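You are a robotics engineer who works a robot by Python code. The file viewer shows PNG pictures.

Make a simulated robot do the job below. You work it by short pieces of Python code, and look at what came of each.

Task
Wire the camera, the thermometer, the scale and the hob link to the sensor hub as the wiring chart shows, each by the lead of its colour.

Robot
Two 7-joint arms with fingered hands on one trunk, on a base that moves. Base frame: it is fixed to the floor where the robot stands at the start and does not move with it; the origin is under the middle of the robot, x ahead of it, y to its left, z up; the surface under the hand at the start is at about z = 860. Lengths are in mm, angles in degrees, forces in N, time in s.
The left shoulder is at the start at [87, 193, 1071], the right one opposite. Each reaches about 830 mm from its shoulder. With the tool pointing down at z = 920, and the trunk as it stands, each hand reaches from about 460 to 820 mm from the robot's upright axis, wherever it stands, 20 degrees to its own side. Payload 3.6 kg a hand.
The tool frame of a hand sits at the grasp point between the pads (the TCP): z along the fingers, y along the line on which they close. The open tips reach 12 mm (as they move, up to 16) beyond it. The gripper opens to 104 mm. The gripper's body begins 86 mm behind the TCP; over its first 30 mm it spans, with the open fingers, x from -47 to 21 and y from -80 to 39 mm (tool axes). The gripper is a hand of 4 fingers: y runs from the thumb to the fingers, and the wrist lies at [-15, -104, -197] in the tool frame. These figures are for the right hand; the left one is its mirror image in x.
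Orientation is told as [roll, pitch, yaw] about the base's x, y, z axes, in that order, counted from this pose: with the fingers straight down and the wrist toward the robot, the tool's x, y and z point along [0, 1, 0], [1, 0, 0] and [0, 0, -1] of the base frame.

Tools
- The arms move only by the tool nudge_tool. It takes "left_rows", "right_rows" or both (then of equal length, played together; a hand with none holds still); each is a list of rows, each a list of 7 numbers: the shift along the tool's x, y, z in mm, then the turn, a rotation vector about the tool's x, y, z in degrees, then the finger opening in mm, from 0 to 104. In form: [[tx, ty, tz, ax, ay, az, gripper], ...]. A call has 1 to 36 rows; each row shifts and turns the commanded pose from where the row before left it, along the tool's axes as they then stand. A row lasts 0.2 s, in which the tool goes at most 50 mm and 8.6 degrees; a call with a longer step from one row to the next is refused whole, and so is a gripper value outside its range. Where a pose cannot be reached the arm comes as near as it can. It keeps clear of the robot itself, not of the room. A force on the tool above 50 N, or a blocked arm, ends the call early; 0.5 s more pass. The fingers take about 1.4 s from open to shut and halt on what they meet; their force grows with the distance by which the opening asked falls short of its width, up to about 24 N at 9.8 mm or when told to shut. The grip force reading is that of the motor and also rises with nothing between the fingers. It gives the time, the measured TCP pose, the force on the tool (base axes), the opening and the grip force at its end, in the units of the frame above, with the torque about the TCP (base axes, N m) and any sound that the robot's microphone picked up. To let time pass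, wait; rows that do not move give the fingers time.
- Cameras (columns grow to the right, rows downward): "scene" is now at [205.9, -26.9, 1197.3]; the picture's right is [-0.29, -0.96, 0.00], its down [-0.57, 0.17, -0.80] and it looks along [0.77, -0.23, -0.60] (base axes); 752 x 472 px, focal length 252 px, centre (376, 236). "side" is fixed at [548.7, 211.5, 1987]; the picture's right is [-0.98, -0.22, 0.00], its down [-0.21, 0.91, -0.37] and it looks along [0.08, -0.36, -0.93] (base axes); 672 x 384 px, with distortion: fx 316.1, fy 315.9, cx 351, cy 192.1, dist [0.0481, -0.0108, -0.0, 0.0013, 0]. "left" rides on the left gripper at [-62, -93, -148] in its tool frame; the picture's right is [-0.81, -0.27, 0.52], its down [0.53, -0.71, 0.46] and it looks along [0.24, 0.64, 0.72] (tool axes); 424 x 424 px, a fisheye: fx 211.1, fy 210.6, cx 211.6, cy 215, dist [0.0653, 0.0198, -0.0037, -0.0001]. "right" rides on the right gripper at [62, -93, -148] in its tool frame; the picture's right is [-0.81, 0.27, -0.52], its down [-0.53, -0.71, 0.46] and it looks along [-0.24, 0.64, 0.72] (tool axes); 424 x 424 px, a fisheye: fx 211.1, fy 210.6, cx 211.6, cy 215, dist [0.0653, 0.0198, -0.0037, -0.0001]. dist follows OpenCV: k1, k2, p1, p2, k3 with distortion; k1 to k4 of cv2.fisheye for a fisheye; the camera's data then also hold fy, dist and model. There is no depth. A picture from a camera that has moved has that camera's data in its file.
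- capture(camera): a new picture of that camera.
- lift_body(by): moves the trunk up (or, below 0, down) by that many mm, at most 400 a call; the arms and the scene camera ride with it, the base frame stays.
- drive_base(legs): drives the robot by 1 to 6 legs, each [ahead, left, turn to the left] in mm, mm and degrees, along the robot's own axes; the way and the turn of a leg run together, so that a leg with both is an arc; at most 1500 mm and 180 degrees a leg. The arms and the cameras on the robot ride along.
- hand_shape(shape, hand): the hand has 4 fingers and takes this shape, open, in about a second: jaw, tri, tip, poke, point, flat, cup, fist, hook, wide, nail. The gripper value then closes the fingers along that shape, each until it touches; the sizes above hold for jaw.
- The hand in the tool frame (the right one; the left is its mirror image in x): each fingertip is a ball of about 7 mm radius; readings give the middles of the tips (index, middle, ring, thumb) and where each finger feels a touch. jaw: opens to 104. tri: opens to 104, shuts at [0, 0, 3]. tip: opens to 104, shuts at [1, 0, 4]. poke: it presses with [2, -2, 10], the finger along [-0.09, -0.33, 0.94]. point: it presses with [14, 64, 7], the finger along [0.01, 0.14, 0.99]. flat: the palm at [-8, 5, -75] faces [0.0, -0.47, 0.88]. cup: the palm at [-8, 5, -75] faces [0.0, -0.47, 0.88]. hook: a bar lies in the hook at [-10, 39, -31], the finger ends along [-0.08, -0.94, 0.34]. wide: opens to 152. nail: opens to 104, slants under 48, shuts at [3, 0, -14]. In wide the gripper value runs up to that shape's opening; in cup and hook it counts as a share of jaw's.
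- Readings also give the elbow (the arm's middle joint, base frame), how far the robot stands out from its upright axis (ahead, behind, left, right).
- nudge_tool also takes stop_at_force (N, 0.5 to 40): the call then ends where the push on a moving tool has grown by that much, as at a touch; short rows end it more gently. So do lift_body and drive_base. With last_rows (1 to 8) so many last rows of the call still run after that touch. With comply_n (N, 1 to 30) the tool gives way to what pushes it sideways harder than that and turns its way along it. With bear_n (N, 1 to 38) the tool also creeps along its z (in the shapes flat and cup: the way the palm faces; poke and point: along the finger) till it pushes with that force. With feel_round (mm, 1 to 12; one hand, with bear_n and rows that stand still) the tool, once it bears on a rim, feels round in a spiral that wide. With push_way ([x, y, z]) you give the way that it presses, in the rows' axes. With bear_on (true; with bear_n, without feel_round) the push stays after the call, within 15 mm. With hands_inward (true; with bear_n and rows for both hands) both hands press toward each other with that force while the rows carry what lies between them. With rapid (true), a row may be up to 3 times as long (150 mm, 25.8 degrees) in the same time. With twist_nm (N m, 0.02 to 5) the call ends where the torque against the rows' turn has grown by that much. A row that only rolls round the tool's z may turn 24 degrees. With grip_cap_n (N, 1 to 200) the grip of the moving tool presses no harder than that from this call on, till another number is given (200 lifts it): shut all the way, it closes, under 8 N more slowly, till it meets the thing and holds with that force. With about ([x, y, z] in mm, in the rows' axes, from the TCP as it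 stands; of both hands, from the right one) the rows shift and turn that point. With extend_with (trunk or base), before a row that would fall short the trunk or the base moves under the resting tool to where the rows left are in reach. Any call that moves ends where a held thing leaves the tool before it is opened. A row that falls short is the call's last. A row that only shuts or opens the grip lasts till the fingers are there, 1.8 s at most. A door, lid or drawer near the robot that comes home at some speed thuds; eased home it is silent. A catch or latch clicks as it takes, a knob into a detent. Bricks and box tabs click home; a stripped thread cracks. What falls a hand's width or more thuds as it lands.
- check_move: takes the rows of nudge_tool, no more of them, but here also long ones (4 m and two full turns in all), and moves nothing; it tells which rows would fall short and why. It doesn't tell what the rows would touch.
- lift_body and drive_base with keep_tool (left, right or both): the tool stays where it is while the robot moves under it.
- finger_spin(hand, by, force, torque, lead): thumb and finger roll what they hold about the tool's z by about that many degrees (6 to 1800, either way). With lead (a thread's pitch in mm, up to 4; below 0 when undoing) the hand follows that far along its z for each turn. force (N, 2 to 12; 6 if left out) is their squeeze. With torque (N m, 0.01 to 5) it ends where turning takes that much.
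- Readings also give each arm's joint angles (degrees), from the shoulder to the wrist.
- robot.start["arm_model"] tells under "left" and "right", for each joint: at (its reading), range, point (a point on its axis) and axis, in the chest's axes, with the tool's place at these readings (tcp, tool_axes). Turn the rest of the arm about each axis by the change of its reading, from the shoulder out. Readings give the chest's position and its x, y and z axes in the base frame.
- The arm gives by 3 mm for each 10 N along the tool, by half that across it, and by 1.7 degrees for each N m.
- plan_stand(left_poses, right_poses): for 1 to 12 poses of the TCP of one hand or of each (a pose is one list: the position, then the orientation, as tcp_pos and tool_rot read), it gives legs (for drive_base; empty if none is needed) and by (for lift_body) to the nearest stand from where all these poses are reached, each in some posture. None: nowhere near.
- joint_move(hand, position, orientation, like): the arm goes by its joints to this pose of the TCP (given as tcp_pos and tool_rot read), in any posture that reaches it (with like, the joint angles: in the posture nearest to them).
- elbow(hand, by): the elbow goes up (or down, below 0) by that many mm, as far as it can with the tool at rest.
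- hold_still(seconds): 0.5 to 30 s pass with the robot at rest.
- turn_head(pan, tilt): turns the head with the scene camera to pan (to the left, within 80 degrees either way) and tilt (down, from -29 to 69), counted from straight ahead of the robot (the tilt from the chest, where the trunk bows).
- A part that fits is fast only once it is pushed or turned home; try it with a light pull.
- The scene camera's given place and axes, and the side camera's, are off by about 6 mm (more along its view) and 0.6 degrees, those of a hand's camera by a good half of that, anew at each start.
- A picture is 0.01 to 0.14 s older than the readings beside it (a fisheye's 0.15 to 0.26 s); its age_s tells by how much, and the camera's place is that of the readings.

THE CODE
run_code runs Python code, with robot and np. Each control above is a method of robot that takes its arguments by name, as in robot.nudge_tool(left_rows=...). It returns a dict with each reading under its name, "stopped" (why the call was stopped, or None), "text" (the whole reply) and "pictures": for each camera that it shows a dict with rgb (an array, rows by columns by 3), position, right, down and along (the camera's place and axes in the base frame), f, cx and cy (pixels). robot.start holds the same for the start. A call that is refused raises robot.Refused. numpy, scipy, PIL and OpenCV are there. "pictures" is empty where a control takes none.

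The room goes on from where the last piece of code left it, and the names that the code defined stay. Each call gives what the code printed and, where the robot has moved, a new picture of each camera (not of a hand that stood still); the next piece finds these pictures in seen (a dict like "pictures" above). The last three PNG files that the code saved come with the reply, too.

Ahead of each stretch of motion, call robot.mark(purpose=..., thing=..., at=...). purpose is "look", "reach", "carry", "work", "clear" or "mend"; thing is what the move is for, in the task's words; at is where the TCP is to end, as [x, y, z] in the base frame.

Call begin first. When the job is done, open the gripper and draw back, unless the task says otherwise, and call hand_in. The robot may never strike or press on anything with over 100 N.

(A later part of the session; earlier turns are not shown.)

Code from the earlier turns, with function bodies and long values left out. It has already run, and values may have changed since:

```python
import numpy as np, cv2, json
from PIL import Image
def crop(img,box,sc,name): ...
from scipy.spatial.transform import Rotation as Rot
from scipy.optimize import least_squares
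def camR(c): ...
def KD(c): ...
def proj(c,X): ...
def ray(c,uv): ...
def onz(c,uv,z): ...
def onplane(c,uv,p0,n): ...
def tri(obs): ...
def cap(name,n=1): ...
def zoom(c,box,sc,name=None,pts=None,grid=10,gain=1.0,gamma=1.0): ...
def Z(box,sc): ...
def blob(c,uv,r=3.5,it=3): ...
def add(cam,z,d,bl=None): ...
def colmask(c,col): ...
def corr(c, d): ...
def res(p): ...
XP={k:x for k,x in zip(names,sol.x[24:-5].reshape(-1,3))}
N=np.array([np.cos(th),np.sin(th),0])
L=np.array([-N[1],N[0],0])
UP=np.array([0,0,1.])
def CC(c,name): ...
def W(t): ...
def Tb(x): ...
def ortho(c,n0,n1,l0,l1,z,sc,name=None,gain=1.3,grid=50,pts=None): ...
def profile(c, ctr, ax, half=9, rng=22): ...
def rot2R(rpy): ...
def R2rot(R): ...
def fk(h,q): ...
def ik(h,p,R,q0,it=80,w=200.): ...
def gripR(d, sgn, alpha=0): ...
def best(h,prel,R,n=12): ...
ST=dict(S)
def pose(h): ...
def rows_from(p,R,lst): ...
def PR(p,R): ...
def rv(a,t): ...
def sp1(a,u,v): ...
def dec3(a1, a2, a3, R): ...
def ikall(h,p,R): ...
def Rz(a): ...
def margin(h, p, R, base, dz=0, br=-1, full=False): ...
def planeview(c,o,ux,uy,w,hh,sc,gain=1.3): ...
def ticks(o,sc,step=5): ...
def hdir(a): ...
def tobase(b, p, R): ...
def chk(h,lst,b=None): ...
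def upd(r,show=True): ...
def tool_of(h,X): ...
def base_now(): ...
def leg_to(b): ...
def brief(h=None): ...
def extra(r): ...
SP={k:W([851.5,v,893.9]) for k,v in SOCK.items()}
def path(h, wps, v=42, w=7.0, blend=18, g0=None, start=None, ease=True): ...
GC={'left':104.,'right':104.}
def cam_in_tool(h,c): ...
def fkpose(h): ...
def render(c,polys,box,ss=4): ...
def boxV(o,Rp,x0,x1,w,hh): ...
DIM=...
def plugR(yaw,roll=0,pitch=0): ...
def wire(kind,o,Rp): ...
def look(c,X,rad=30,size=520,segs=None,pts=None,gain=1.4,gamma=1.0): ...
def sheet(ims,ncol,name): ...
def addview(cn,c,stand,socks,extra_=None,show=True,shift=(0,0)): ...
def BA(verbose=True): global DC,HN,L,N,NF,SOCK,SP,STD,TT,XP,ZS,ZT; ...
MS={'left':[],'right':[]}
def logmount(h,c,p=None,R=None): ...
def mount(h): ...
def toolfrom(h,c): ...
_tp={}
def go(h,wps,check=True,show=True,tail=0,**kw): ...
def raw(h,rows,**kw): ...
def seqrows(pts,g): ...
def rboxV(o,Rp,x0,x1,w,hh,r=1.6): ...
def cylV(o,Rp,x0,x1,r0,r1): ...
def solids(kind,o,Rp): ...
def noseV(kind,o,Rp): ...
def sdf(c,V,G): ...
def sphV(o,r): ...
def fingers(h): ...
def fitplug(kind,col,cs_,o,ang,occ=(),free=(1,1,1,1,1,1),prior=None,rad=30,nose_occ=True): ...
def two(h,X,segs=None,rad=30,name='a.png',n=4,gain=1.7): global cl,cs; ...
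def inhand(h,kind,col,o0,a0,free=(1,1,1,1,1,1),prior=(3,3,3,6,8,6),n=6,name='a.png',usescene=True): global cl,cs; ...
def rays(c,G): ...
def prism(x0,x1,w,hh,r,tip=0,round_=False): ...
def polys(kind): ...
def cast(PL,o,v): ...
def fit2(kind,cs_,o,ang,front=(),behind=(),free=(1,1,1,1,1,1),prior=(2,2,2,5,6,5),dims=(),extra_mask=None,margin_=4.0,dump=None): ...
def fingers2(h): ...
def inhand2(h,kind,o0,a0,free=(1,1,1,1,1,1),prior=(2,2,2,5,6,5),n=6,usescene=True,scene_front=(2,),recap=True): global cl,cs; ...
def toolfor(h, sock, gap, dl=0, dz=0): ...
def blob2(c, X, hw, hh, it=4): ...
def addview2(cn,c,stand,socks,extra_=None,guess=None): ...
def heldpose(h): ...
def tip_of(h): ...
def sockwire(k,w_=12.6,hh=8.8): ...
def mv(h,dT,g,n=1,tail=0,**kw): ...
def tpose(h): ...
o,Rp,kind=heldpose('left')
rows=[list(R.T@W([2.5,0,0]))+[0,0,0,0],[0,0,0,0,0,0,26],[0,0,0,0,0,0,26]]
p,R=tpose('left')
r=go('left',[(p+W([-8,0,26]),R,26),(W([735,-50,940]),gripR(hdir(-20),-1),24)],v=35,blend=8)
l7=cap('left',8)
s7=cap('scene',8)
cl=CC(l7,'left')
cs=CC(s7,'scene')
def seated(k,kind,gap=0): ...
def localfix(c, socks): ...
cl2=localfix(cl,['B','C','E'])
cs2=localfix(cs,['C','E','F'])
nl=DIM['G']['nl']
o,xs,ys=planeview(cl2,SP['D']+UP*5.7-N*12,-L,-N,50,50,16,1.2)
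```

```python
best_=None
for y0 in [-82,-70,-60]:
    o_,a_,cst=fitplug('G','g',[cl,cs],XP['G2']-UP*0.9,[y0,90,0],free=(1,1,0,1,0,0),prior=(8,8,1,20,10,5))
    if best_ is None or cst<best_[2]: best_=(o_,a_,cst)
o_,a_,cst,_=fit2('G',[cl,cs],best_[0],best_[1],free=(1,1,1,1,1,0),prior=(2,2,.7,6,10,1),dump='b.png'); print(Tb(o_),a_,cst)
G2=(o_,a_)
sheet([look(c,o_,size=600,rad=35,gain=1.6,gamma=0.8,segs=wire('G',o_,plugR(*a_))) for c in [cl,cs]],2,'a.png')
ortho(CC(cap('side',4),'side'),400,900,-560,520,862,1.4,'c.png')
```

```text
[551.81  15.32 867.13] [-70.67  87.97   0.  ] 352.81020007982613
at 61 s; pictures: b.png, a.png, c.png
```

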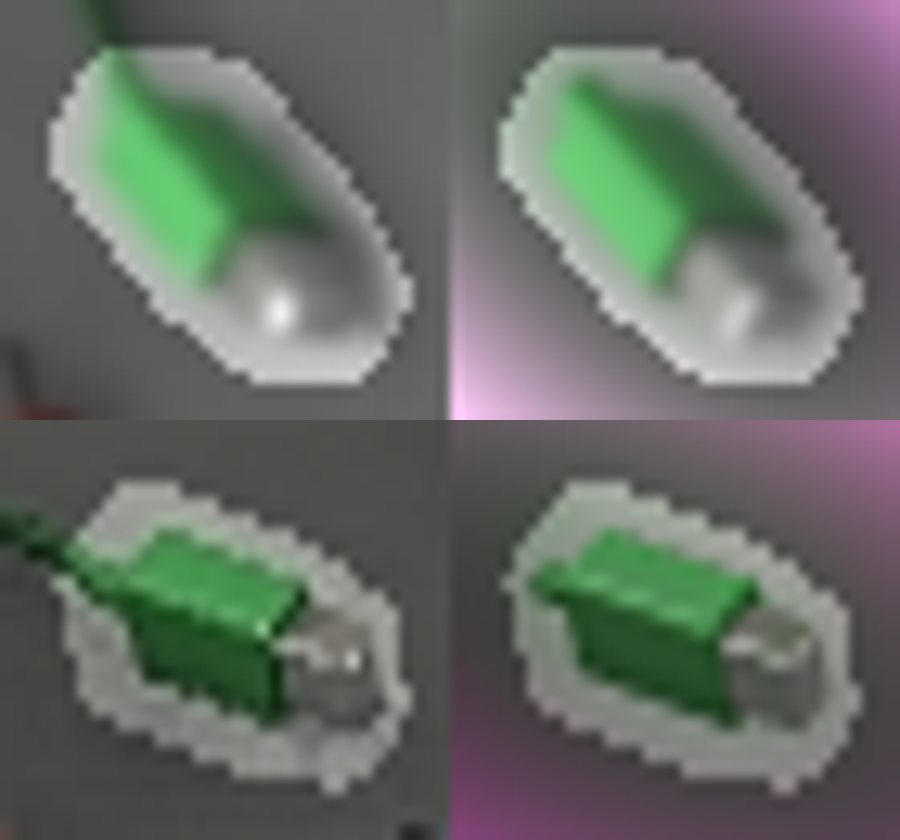

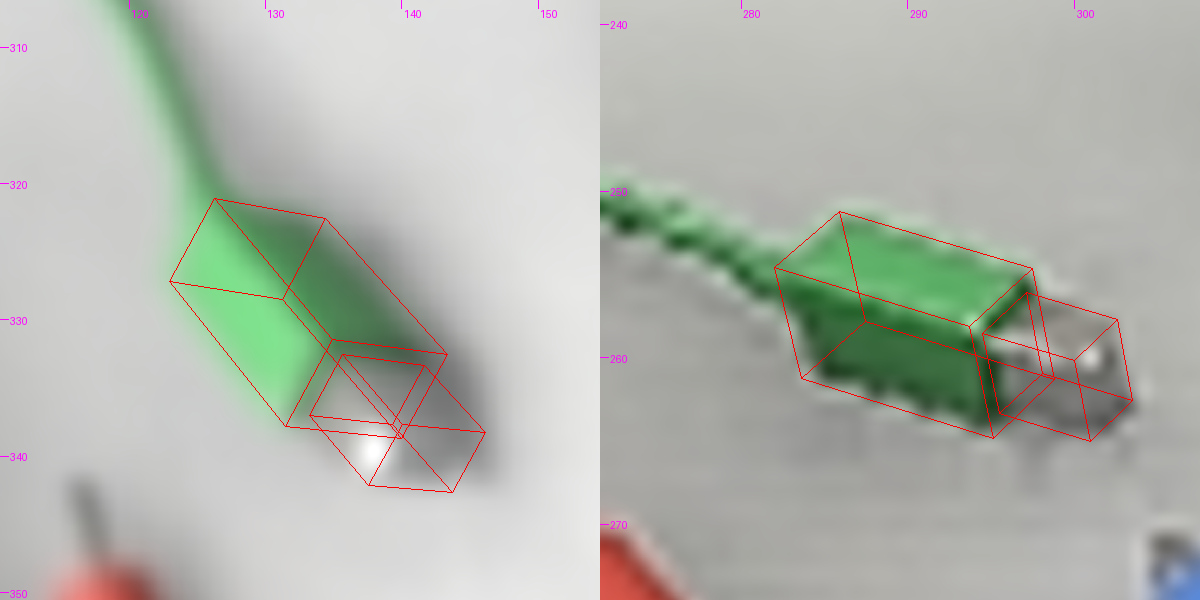

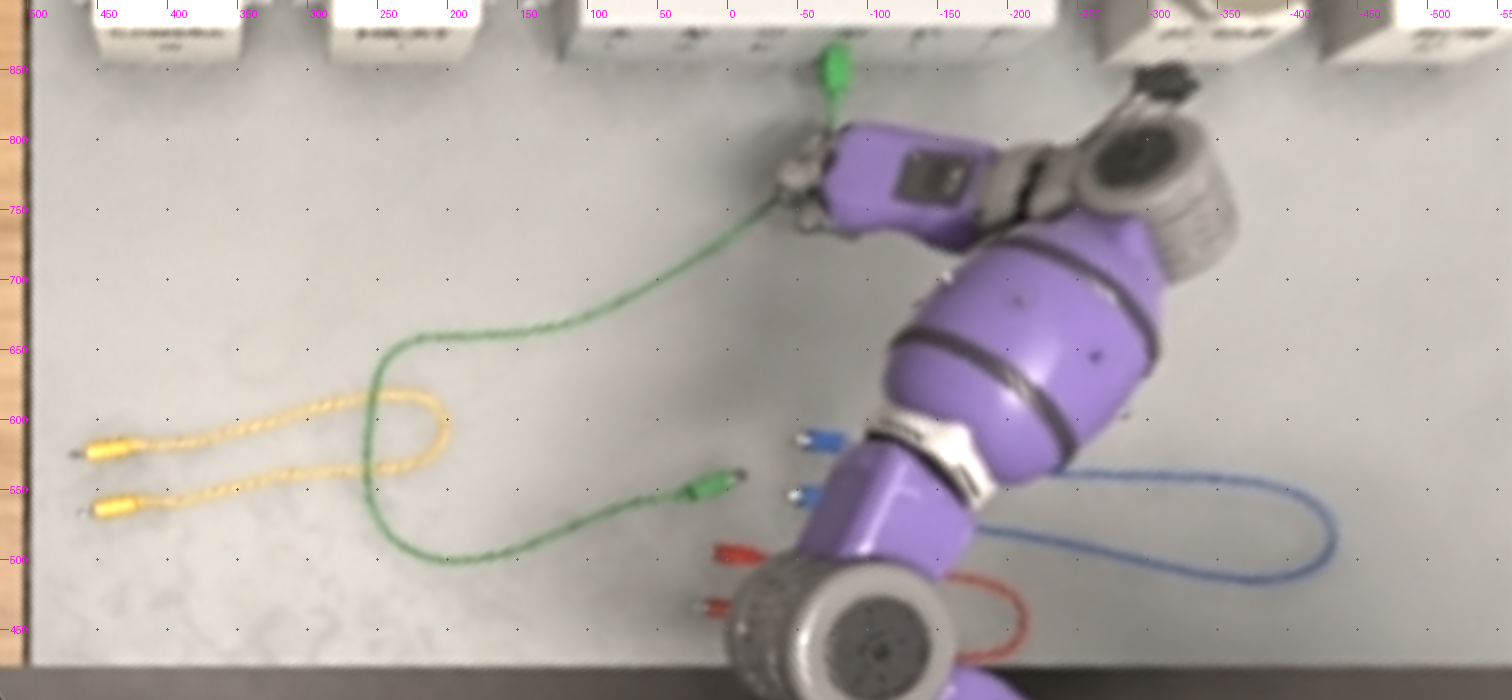

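```python
d=hdir(G2[1][0]); Rg=gripR(d,-1,4); yv=Rg[:,1]
pt=G2[0]+19.0*yv-2.6*d; pt[2]=889.5
robot.mark(purpose='reach',thing='green lead, second plug',at=[float(x) for x in pt])
r=go('left',[(pt+UP*22+N*8,Rg,22),(pt,Rg,22)],v=38,blend=10)
o_,a_=G2; two('left',o_,wire('G',o_,plugR(*a_)),rad=32)
p,R=tpose('left'); print('plug in tool',R.T@(o_-p))
```

```text
> left joints allow a turn about the tool's z of: [200.0, -130.0]
t 63.8 stopped: None base [ 182.3 -420.5    0. ] chest [125.8, -474.4, 1080.7]
left tcp(T) [569.19  23.85 890.2 ] rot [-4.0, 0.2, 2.9] F(T) [-0.36  0.52 -0.4 ] M [ 0.01 -0.01  0.02] w 22.3 gf 0.1
  tips [[-9.3, 17.5, 4.1], [7.7, 18.1, 4.8], [25.2, -6.3, -54.6], [-0.1, -19.0, 2.8]] q [145.5, 113.6, -101.1, 129.6, 69.4, -70.1, 39.2] elbow(T) [ 180.42   71.84 1029.9 ]
  true tcp [568.86  23.84 890.07] err [-0.02 -0.22  0.57] rot err [-0.02  0.24  0.13]
plug in tool [ -0.77 -18.82  23.13]
at 64 s; pictures: scene, left, side, a.png
```

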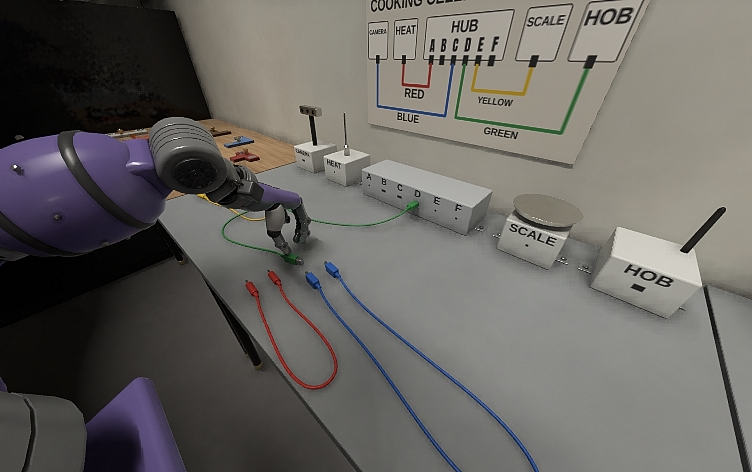

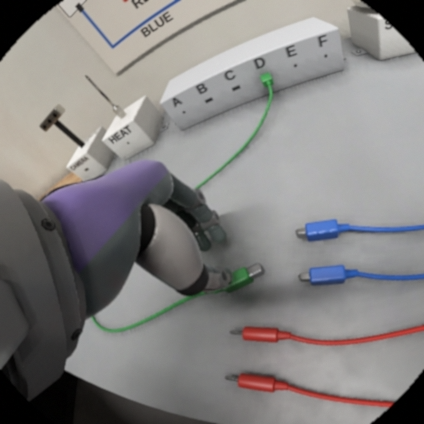

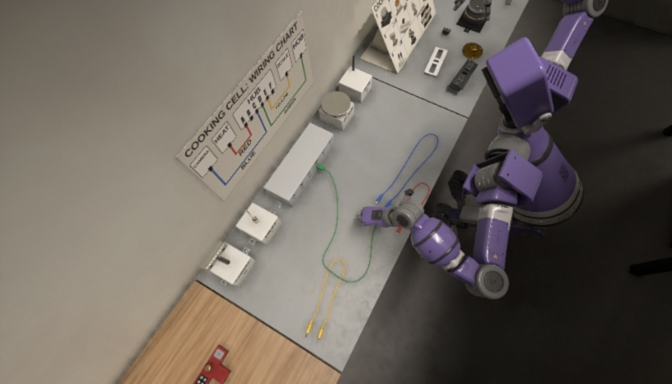

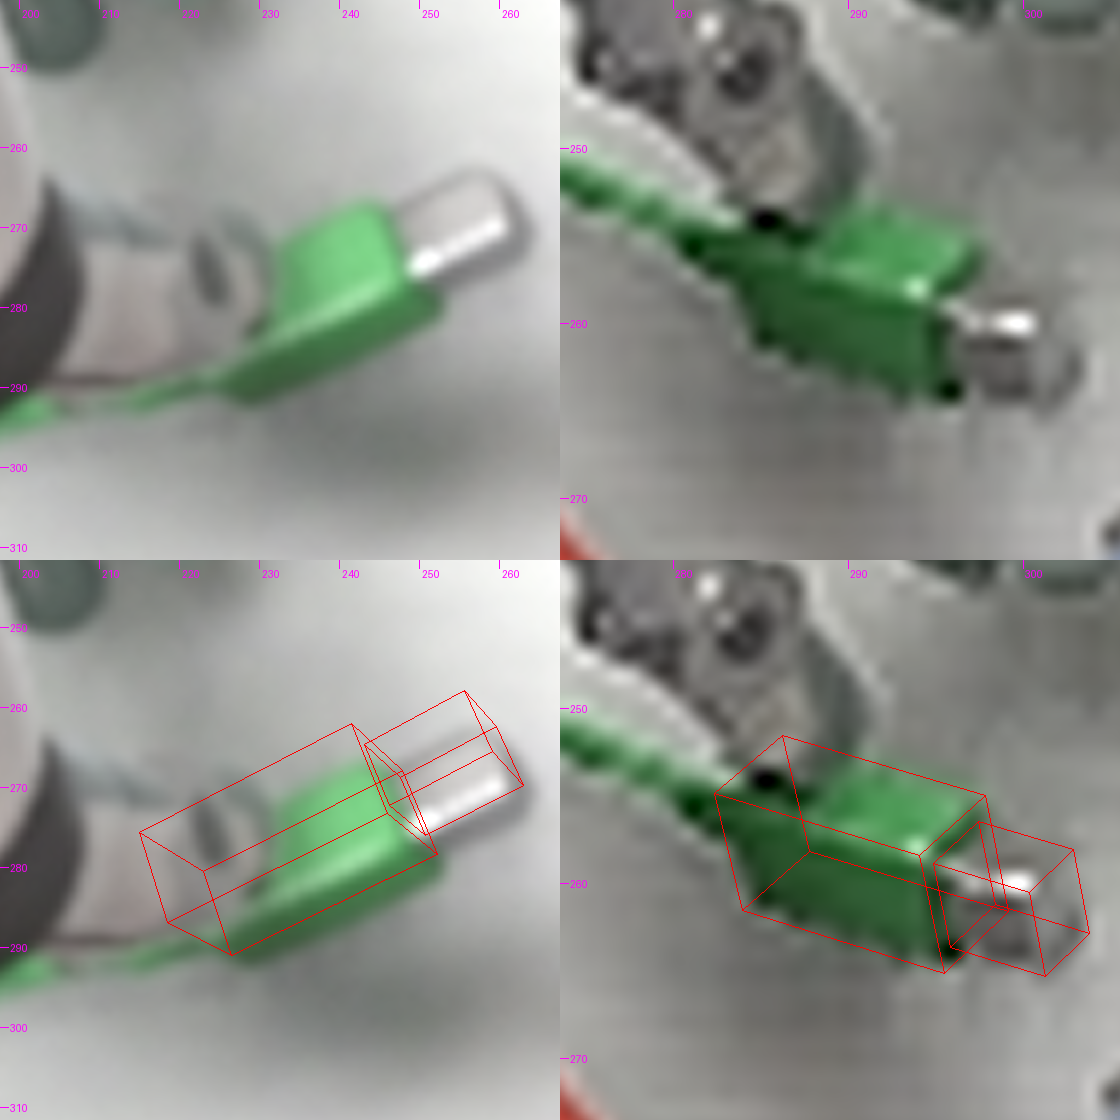

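```python
def handcam(h,n=5):
    c=cap(h,n); p,R=tpose(h); t,Rm=mount(h); c['position']=p+R@t; M=(R@Rm).T; c['right'],c['down'],c['along']=M
    return CC(c,h)
cl=handcam('left'); p,R=tpose('left')
o_,a_,cst,_=fit2('G',[cl],G2[0]-yv*1.5,G2[1],front=[[fingers2('left')[2]]],free=(1,1,0,1,0,0),prior=(3,3,.7,6,10,1)); t_=R.T@(o_-p); print(Tb(o_),a_,t_)
robot.mark(purpose='work',thing='green lead, second plug: roll it onto its broad side',at=[float(x) for x in p-yv*15])
dy=float(np.clip(t_[1]+19.0,-4,2))
r=raw('left',[[0,dy,1.0,0,0,0,22],[0,0,1.0,0,0,0,22]]+[[0,0,0,0,0,0,22]]*3+[[0,-1.5,dz,0,0,0,22] for dz in (-.3,-.3,-.2,-.1,0,.1,.3,.5,.7,.9)],bear_n=3.5)
two('left',o_-yv*8,wire('G',o_-yv*13.7-UP*2.5,plugR(a_[0],0,0)),rad=32)
```

```text
[548.96  13.38 867.13] [-71.43  87.97   0.  ] [ -1.64 -22.16  23.2 ]
  > left_touch: [-, -, -, [-0.3, -12.3, 7.0]]
  > left joints allow a turn about the tool's z of: [210.0, -70.0]
t 67.2 stopped: None base [ 182.3 -420.5    0. ] chest [125.8, -474.4, 1080.7]
left tcp(T) [551.24  18.63 883.4 ] rot [-3.9, 0.2, 3.3] F(T) [-0.15 -0.56  0.6 ] M [-0.02  0.03  0.04] w 24.0 gf 0.1
  tips [[-9.3, 17.5, 4.1], [7.7, 18.1, 4.8], [25.2, -6.3, -54.6], [-0.1, -18.7, 1.8]] q [144.2, 117.1, -100.7, 133.1, 68.8, -69.7, 39.4] elbow(T) [ 168.48   62.88 1024.6 ]
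  true tcp [551.52  18.42 883.21]
at 67 s; pictures: scene, left, side, a.png
```

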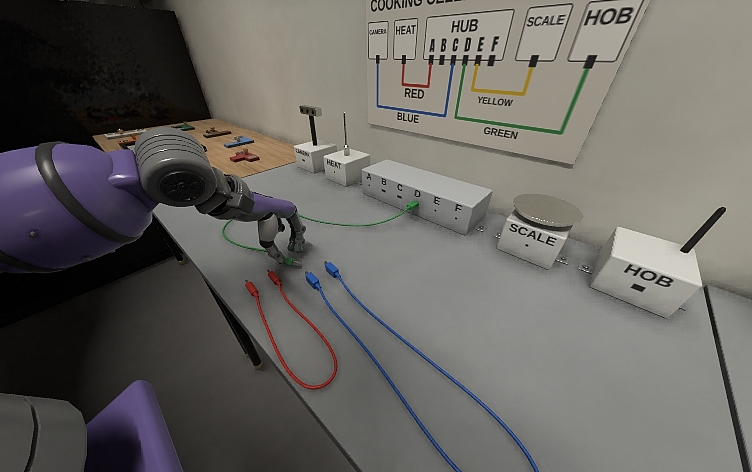

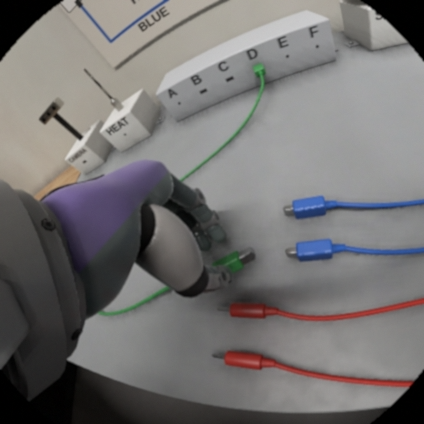

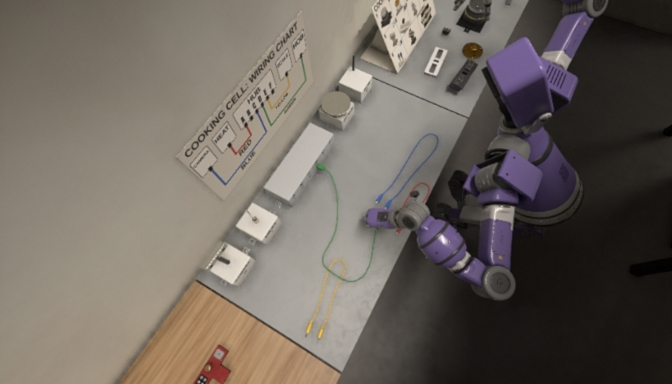

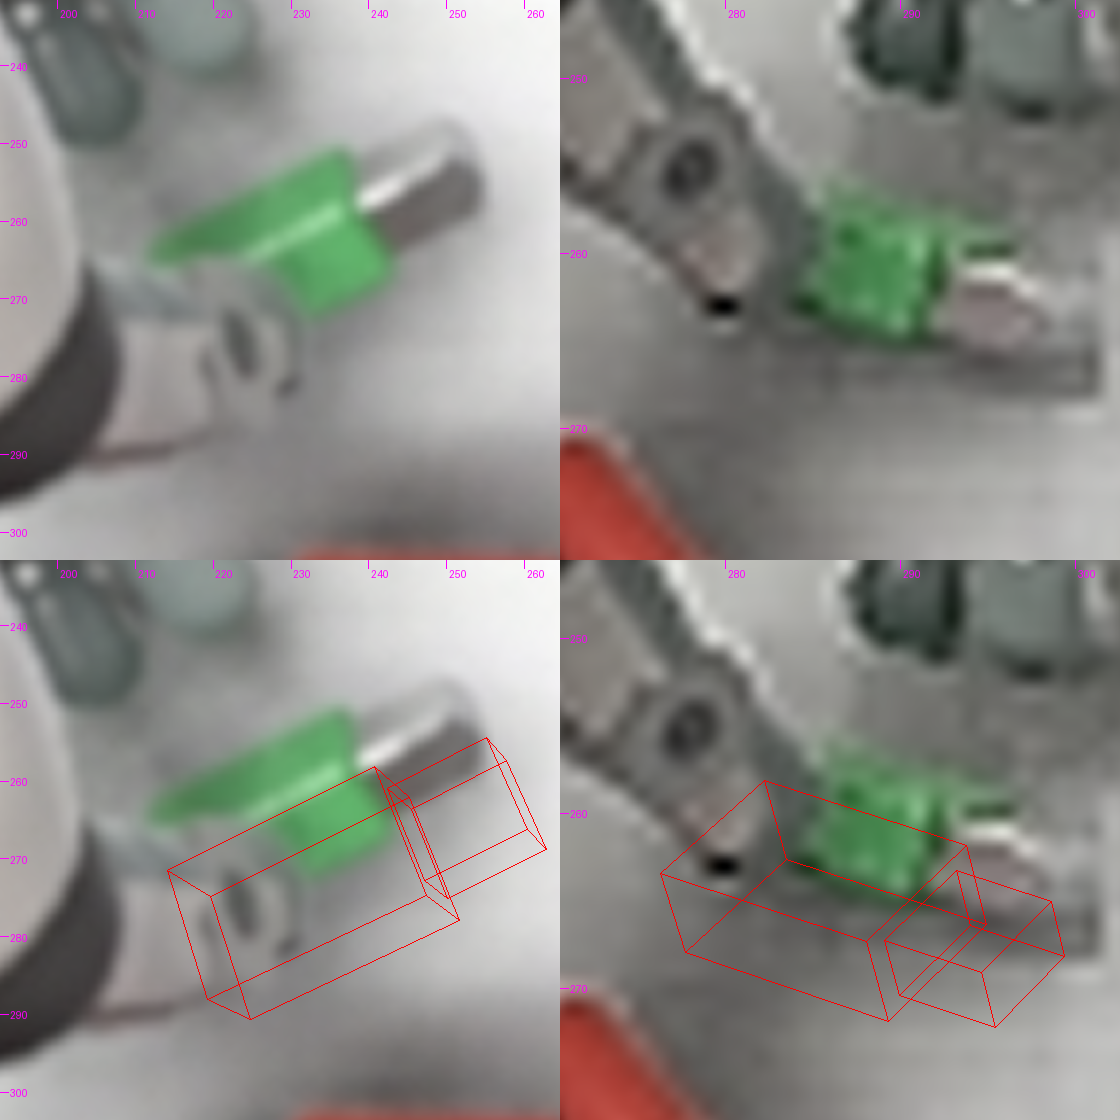

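```python
cl=handcam('left'); p,R=tpose('left')
for roll in [130,140,150]:
    t_=np.radians(roll-90); zc=859.0+5.7*np.sin(t_)+8.2*np.cos(t_); g=o_-yv*6; g[2]=zc
    o2,a2,cst,_=fit2('G',[cl],g,[a_[0],roll,0],front=[[fingers2('left')[2]]],free=(1,1,0,1,1,0),prior=(3,3,.7,6,10,1)); print(Tb(o2),a2,cst,R.T@(o2-p))
r=raw('left',seqrows([(0,-1.2,1.2),(0,-2.6,2.4),(0,-4,3.6),(0,-5.4,5),(0,-6.8,6.2),(0,-8.5,7),(0,-10.5,7.5)],22))
cl=handcam('left'); p,R=tpose('left')
g=o_-yv*13.7; g[2]=864.8
o3,a3,cst=fitplug('G','g',[cl],g,[a_[0],0,0],fingers('left'),free=(1,1,0,1,0,0))
o3,a3,cst,_=fit2('G',[cl],o3,a3,front=[[fingers2('left')[2]]],free=(1,1,0,1,0,0),prior=(3,3,.7,6,10,1)); print(Tb(o3),a3,cst,R.T@(o3-p))
two('left',o3,wire('G',o3,plugR(*a3)),rad=32)
```

```text
[543.87  12.58 868.95] [-70.77 140.02   0.  ] 110.01720549149705 [-1.94 -9.12 14.46]
[543.95  12.71 868.64] [-70.47 140.99   0.  ] 119.72263377239148 [-1.82 -9.   14.76]
[544.1   12.86 868.04] [-70.37 143.28   0.  ] 132.5268812513313 [-1.69 -8.8  15.35]
  > left joints allow a turn about the tool's z of: [210.0, -70.0]
t 69.2 stopped: None base [ 182.3 -420.5    0. ] chest [125.8, -474.4, 1080.7]
left tcp(T) [540.53  13.58 875.8 ] rot [-3.9, 0.2, 3.3] F(T) [-0.34  0.11  0.8 ] M [-0.01 -0.02  0.02] w 21.9 gf 0.0
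  tips [[-9.3, 17.5, 4.1], [7.7, 18.1, 4.8], [25.2, -6.3, -54.6], [0.5, -18.9, 2.9]] q [143.3, 119.3, -101.3, 135.1, 67.7, -68.6, 39.7] elbow(T) [ 153.66   61.51 1023.9 ]
  true tcp [540.49  13.28 875.7 ]
[547.06  13.43 864.8 ] [-65.13   0.     0.  ] 740.0170936504542 [-1.32  6.27 10.99]
at 69 s; pictures: scene, left, side, a.png
```

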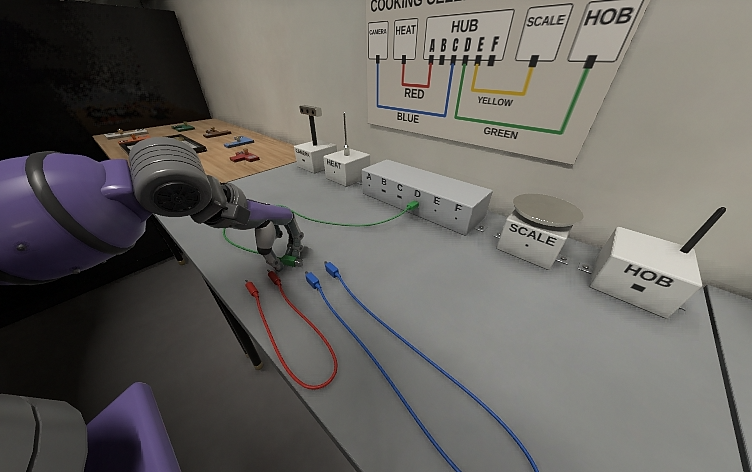

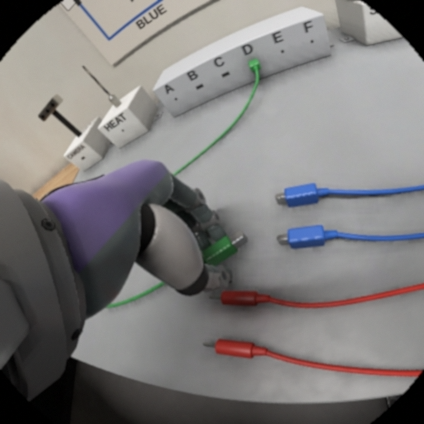

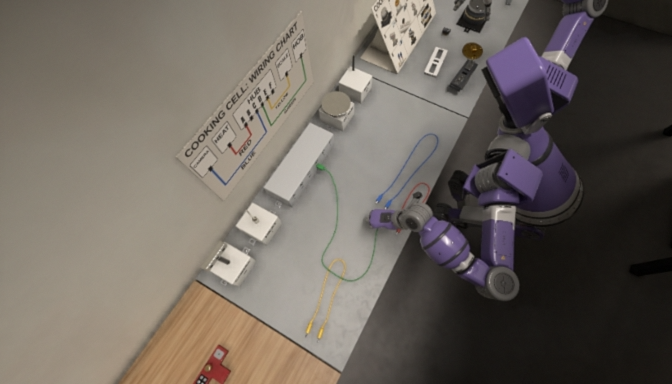

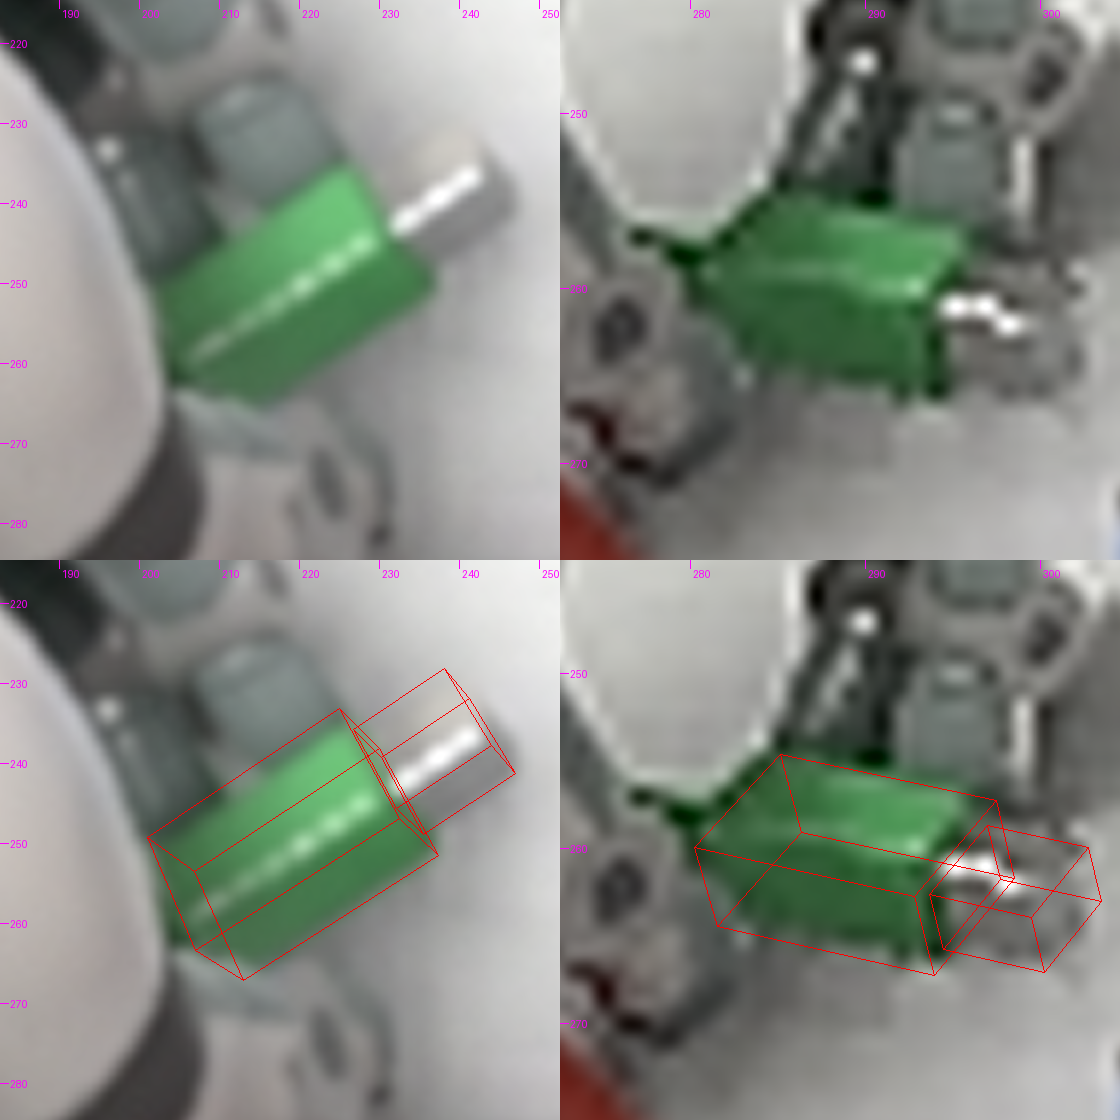

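```python
cl=handcam('left'); p,R=tpose('left'); g=o3.copy(); g[2]=867.2
o3,a3,cst,_=fit2('G',[cl],g,[-67,95,0],front=[[fingers2('left')[2]]],behind=[fingers2('left')[:2]],free=(1,1,0,1,1,0),prior=(3,3,.7,6,10,1)); print(Tb(o3),a3,cst,R.T@(o3-p))
d=hdir(a3[0]); Rg=gripR(d,-1,1.5); yv=Rg[:,1]
robot.mark(purpose='mend',thing='green lead, second plug: roll it onto its broad side',at=[float(x) for x in o3-yv*14+UP*5])
pt=o3+yv*(5.7+7.0-14.0+0.8)-2.0*d; pt[2]=882.4
r=go('left',[(pt-yv*3.5,Rg,21),(pt,Rg,14)],v=4,blend=0,ease=False,show=False)
r=raw('left',[[0,-1.5,0,0,0,0,14]]*8)
two('left',o3-yv*6,None,rad=32)
```

```text
[545.16  11.98 867.2 ] [-65.09  88.47   0.  ] 410.38476336840375 [-2.21  3.99  8.66]
  > left joints allow a turn about the tool's z of: [220.0, -60.0]
  > stopped in row 5 (left hand): the held thing left the tool; the commanded pose is now the measured one
t 71.8 stopped: stopped in row 5 (left hand): the held thing left the tool; the commanded pose is now the measured one base [ 182.3 -420.5    0. ] chest [125.8, -474.4, 1080.7]
left tcp(T) [540.89  12.02 882.8 ] rot [-1.5, 0.0, 8.4] F(T) [-0.55 -0.27  0.4 ] M [ 0.    0.03 -0.01] w 14.7 gf 0.0
  tips [[-9.0, 14.8, 4.0], [9.2, 14.1, 3.5], [25.0, -6.8, -55.1], [-1.0, -16.2, 3.1]] q [142.3, 117.2, -99.5, 138.0, 63.4, -73.9, 48.3] elbow(T) [ 162.1    61.51 1027.6 ]
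  true tcp [540.52  12.28 883.14]
at 72 s; pictures: scene, left, side, a.png
```

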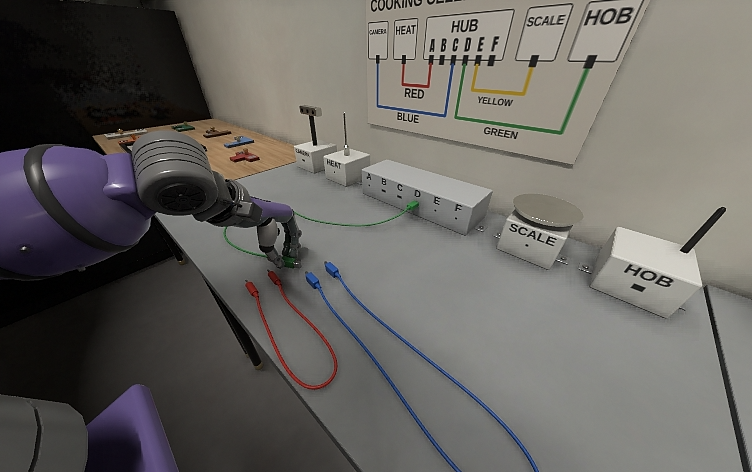

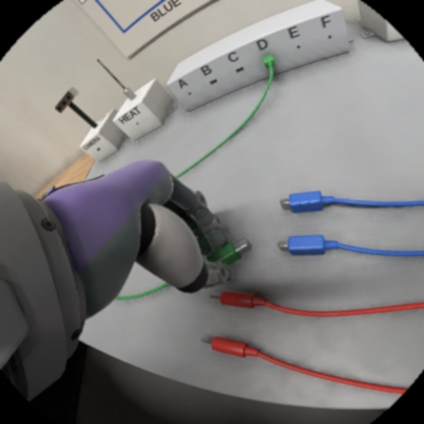

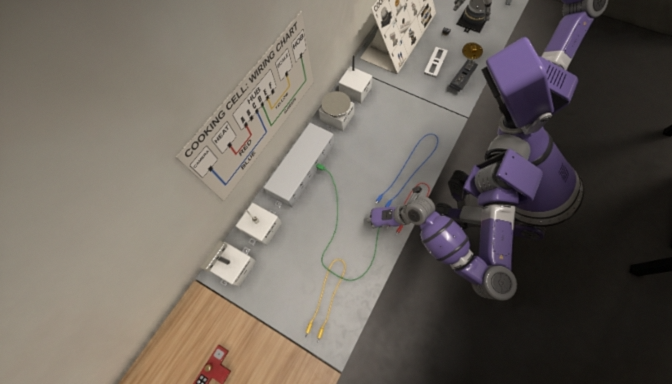

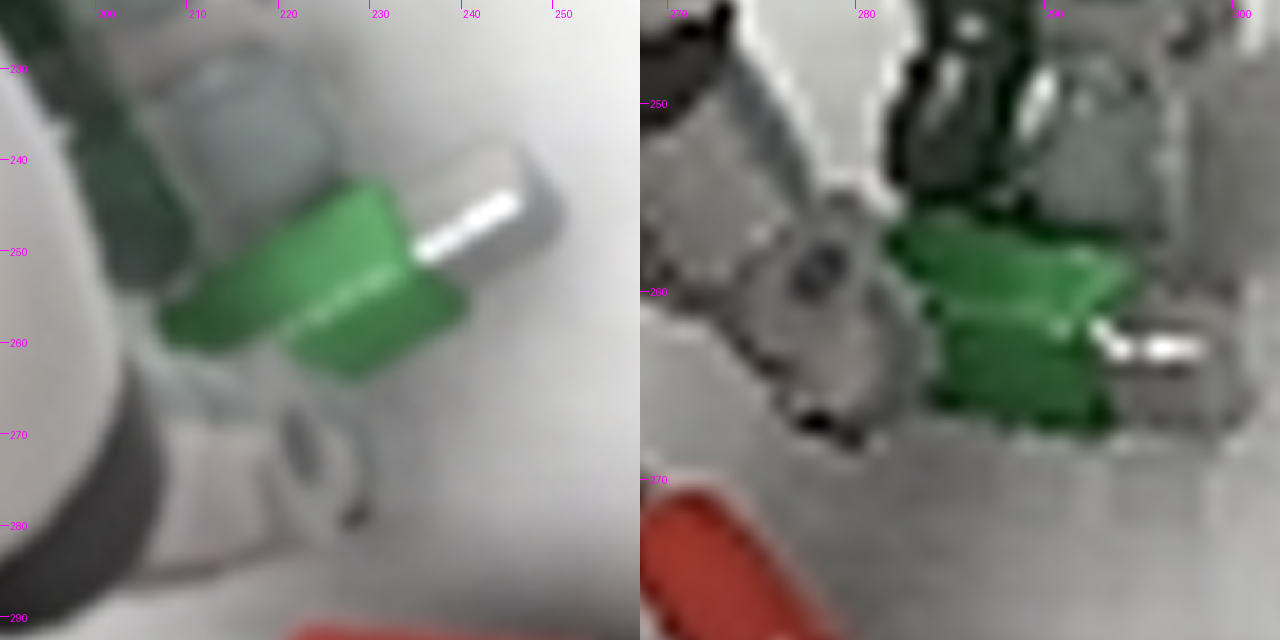

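```python
def fitlying(h,kind,g,ang,zc=None,roll_free=True,prior=(3,3,.7,6,12,1),cl_=None,it=1):
    global cl
    cl=cl_ or handcam(h); p,R=tpose(h); F=fingers2(h); g=np.array(g,float)
    for i in range(it):
        if kind=='J': g[2]=ZTC+6
        else:
            t_=np.radians(ang[1]); g[2]=ZTC+8.2*abs(np.sin(t_))+5.7*abs(np.cos(t_))
        g,ang,cst,_=fit2(kind,[cl],g,ang,front=[[F[2]]],behind=[F[:2]],free=(1,1,0,1,int(roll_free and kind!='J'),0),prior=prior)
    print('plug',Tb(g),ang,round(cst),'in tool',R.T@(g-p)); return g,ang
ZTC=859.0
o4,a4=fitlying('left','G',o3-yv*4,[-65,92,0],it=2)
cs=CC(cap('scene',4),'scene')
sheet([look(c,o4,size=600,rad=35,gain=1.6,gamma=0.8,segs=wire('G',o4,plugR(*a4))) for c in [cl,cs]],2,'a.png')
print(Tb(XP['R1']))
```

```text
plug [542.62  10.92 867.31] [-65.69  91.1    0.  ] 251 in tool [-1.7   1.33 15.88]
[503.38  -4.29 865.73]
at 72 s; pictures: a.png
```

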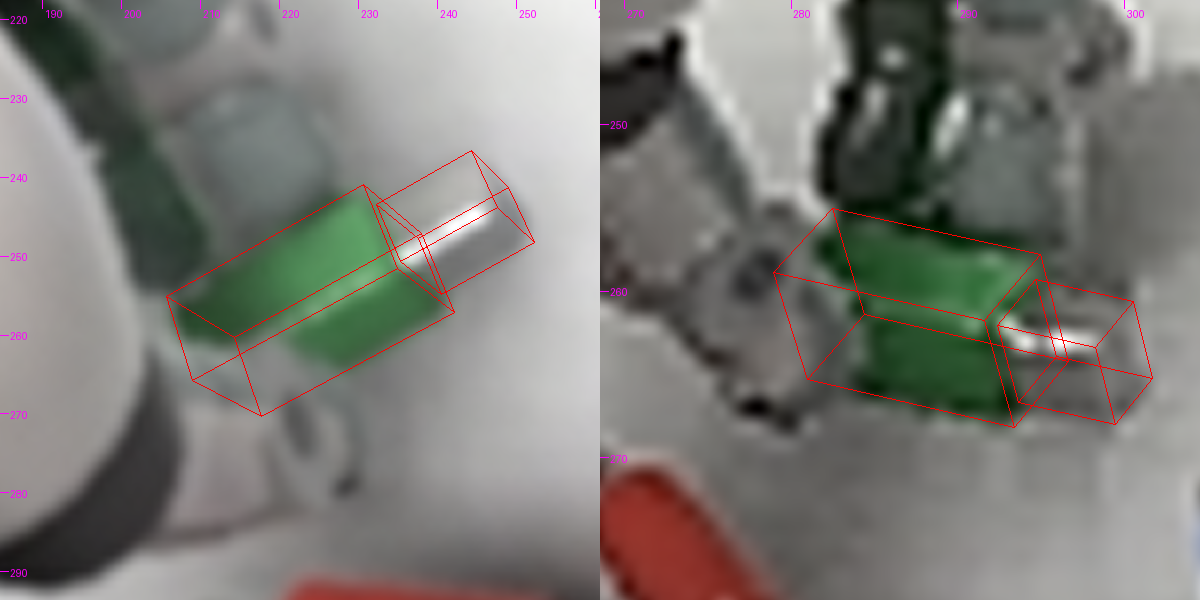

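```python
d=hdir(a4[0]); Rg=gripR(d,-1,1.5); yv=Rg[:,1]
p,R=tpose('left'); pt=o4-10.6*yv-1.8*d; pt[2]=889.6
robot.mark(purpose='mend',thing='green lead, second plug: roll it onto its broad side',at=[float(x) for x in o4+yv*14+UP*5])
r=go('left',[(p+UP*8,Rg,14),(pt+UP*1.5,Rg,8),(pt,Rg,8)],v=7,blend=1.5,ease=False)
o5,a5=fitlying('left','G',o4,a4,roll_free=False)
```

```text
> left joints allow a turn about the tool's z of: [190.0, -60.0]
t 72.9 stopped: None base [ 182.3 -420.5    0. ] chest [125.8, -474.5, 1080.7]
left tcp(T) [532.01   8.55 890.6 ] rot [-1.5, -0.1, 7.9] F(T) [0.02 0.63 0.1 ] M [0.02 0.01 0.01] w 9.9 gf 3.3
  tips [[-8.2, 11.0, 3.2], [8.2, 10.3, 3.1], [25.4, -6.5, -55.6], [0.3, -7.9, 1.7]] q [142.1, 118.5, -97.5, 139.6, 64.9, -74.9, 47.6] elbow(T) [ 157.09   61.17 1029.7 ]
  true tcp [532.13   7.97 890.05] err [-0.09 -0.22  0.45] rot err [-0.   -0.05  0.06]
plug [541.69  10.75 867.31] [-65.36  91.1    0.  ] 186 in tool [-0.82  9.83 22.78]
at 73 s; pictures: scene, left, side
```

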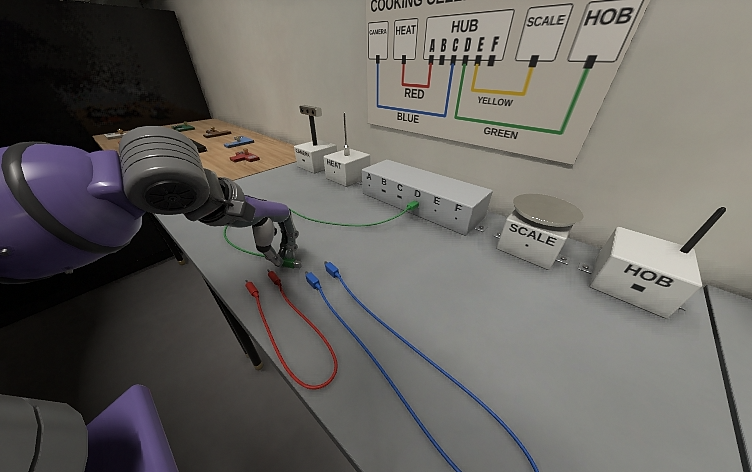

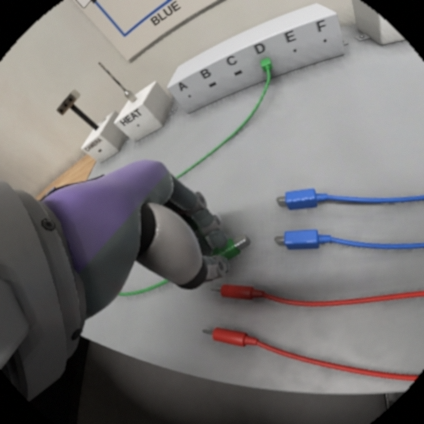

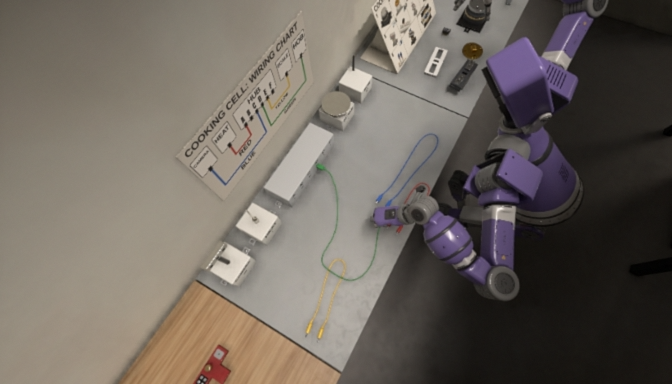

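```python
DRAG=[(1.6,dz) for dz in (-.3,-.3,-.2,-.1,0,.1,.3,.5)]
r=raw('left',[[0,0,1.5,0,0,0,8]]+[[0,0,0,0,0,0,8]]*3+[[0,dy,dz,0,0,0,8] for dy,dz in DRAG]+[[0,0,0,0,0,0,8]],bear_n=3.5)
o6,a6=fitlying('left','G',o5+yv*7,[a5[0],50,0],it=2)
cs=CC(cap('scene',4),'scene')
sheet([look(c,o6,size=600,rad=30,gain=1.6,gamma=0.8,segs=wire('G',o6,plugR(*a6))) for c in [cl,cs]],2,'a.png')
```

```text
> left joints allow a turn about the tool's z of: [210.0, -60.0]
t 76.0 stopped: None base [ 182.3 -420.5    0. ] chest [125.8, -474.4, 1080.7]
left tcp(T) [543.61  13.04 887.7 ] rot [-1.5, -0.1, 7.9] F(T) [ 0.48 -0.9  -1.4 ] M [-0.03 -0.02  0.  ] w 6.6 gf 0.0
  tips [[-8.7, 10.9, 4.1], [7.2, 11.9, 4.0], [24.2, -7.5, -56.0], [-0.5, -11.7, 3.0]] q [141.4, 116.3, -98.0, 137.2, 64.5, -73.7, 47.8] elbow(T) [ 168.41   66.61 1031.6 ]
  true tcp [543.93  12.68 888.12]
plug [546.27  11.97 868.98] [-66.01  52.1    0.  ] 125 in tool [-1.1   1.83 19.17]
at 76 s; pictures: scene, left, side, a.png
```

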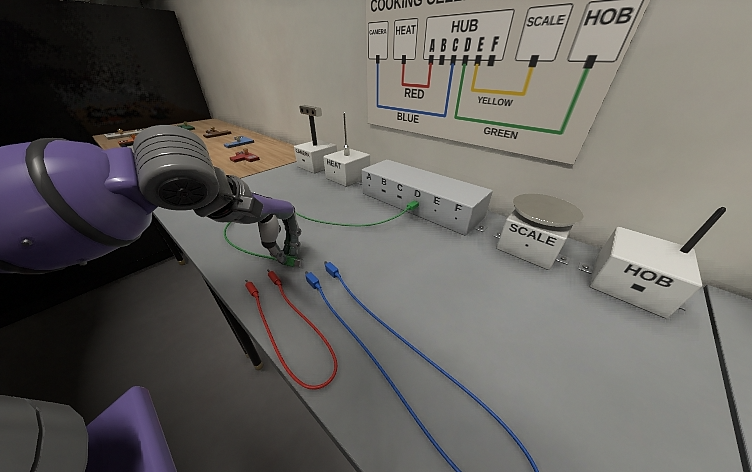

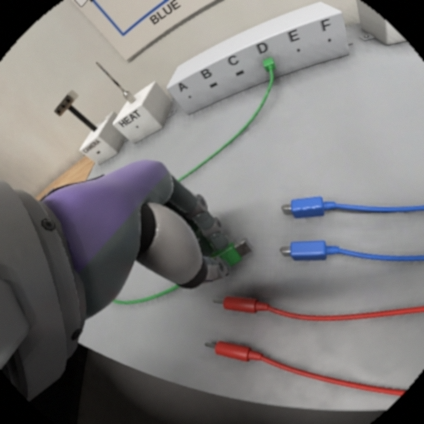

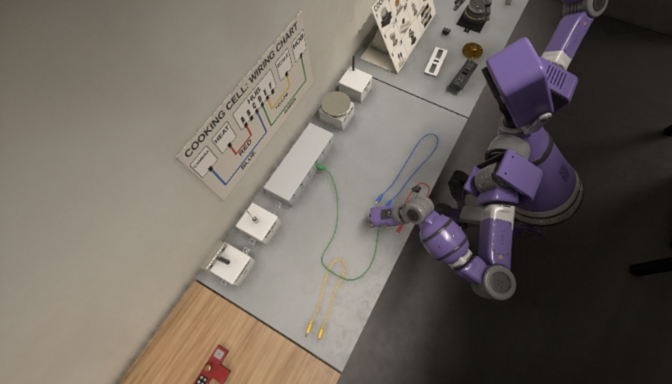

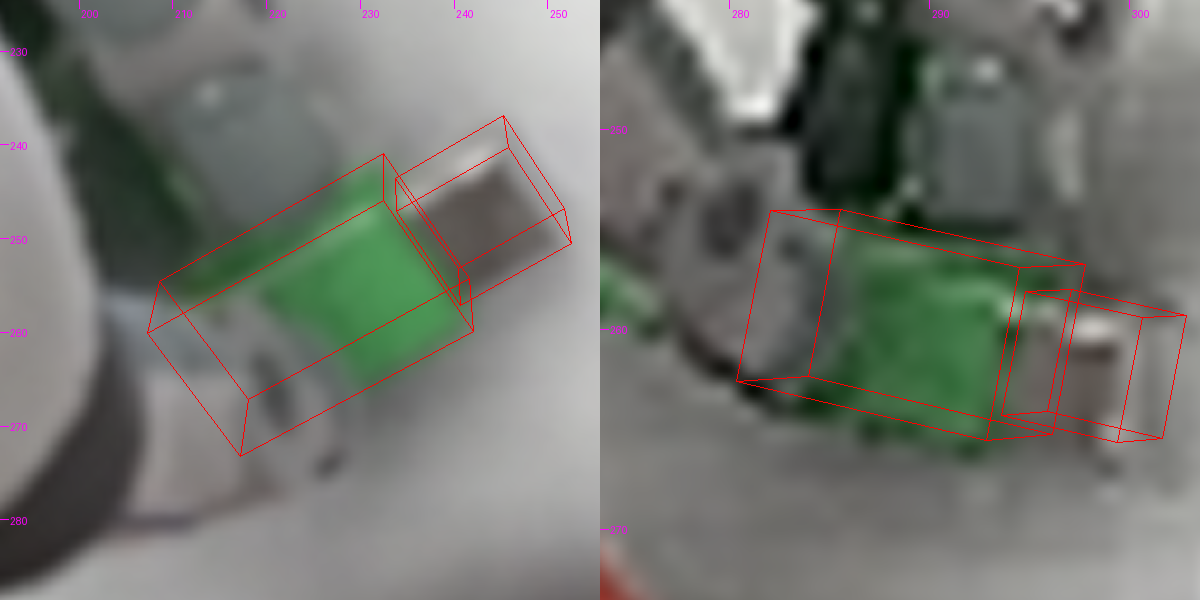

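```python
r=raw('left',[[0,1.4,1.9,0,0,0,8],[0,1.5,1.8,0,0,0,8],[0,1.7,1.6,0,0,0,8],[0,1.8,1.3,0,0,0,8]])
o6,a6=fitlying('left','G',o6+yv*1,[a6[0],48,0],it=2)
cs=CC(cap('scene',4),'scene')
sheet([look(c,o6,size=600,rad=30,gain=1.6,gamma=0.8,segs=wire('G',o6,plugR(*a6))) for c in [cl,cs]],2,'a.png')
```

```text
> left_touch: [-, -, -, [1.0, -7.5, 7.8]]
  > left joints allow a turn about the tool's z of: [220.0, -60.0]
t 77.2 stopped: None base [ 182.3 -420.5    0. ] chest [125.7, -474.5, 1080.7]
left tcp(T) [549.89  16.15 883.6 ] rot [-1.5, -0.1, 7.9] F(T) [-0.19 -0.06  2.1 ] M [-0.01 -0.    0.02] w 7.0 gf 0.1
  tips [[-8.7, 10.9, 4.1], [9.2, 10.8, 4.0], [24.2, -7.5, -56.0], [-0.5, -11.7, 3.0]] q [140.8, 115.4, -99.1, 136.0, 63.4, -72.3, 48.2] elbow(T) [ 168.15   68.2  1032.3 ]
  true tcp [549.51  16.25 882.52]
plug [547.78  13.18 868.77] [-63.83  45.02   0.  ] 161 in tool [-1.72 -2.86 13.8 ]
at 77 s; pictures: scene, left, side, a.png
```

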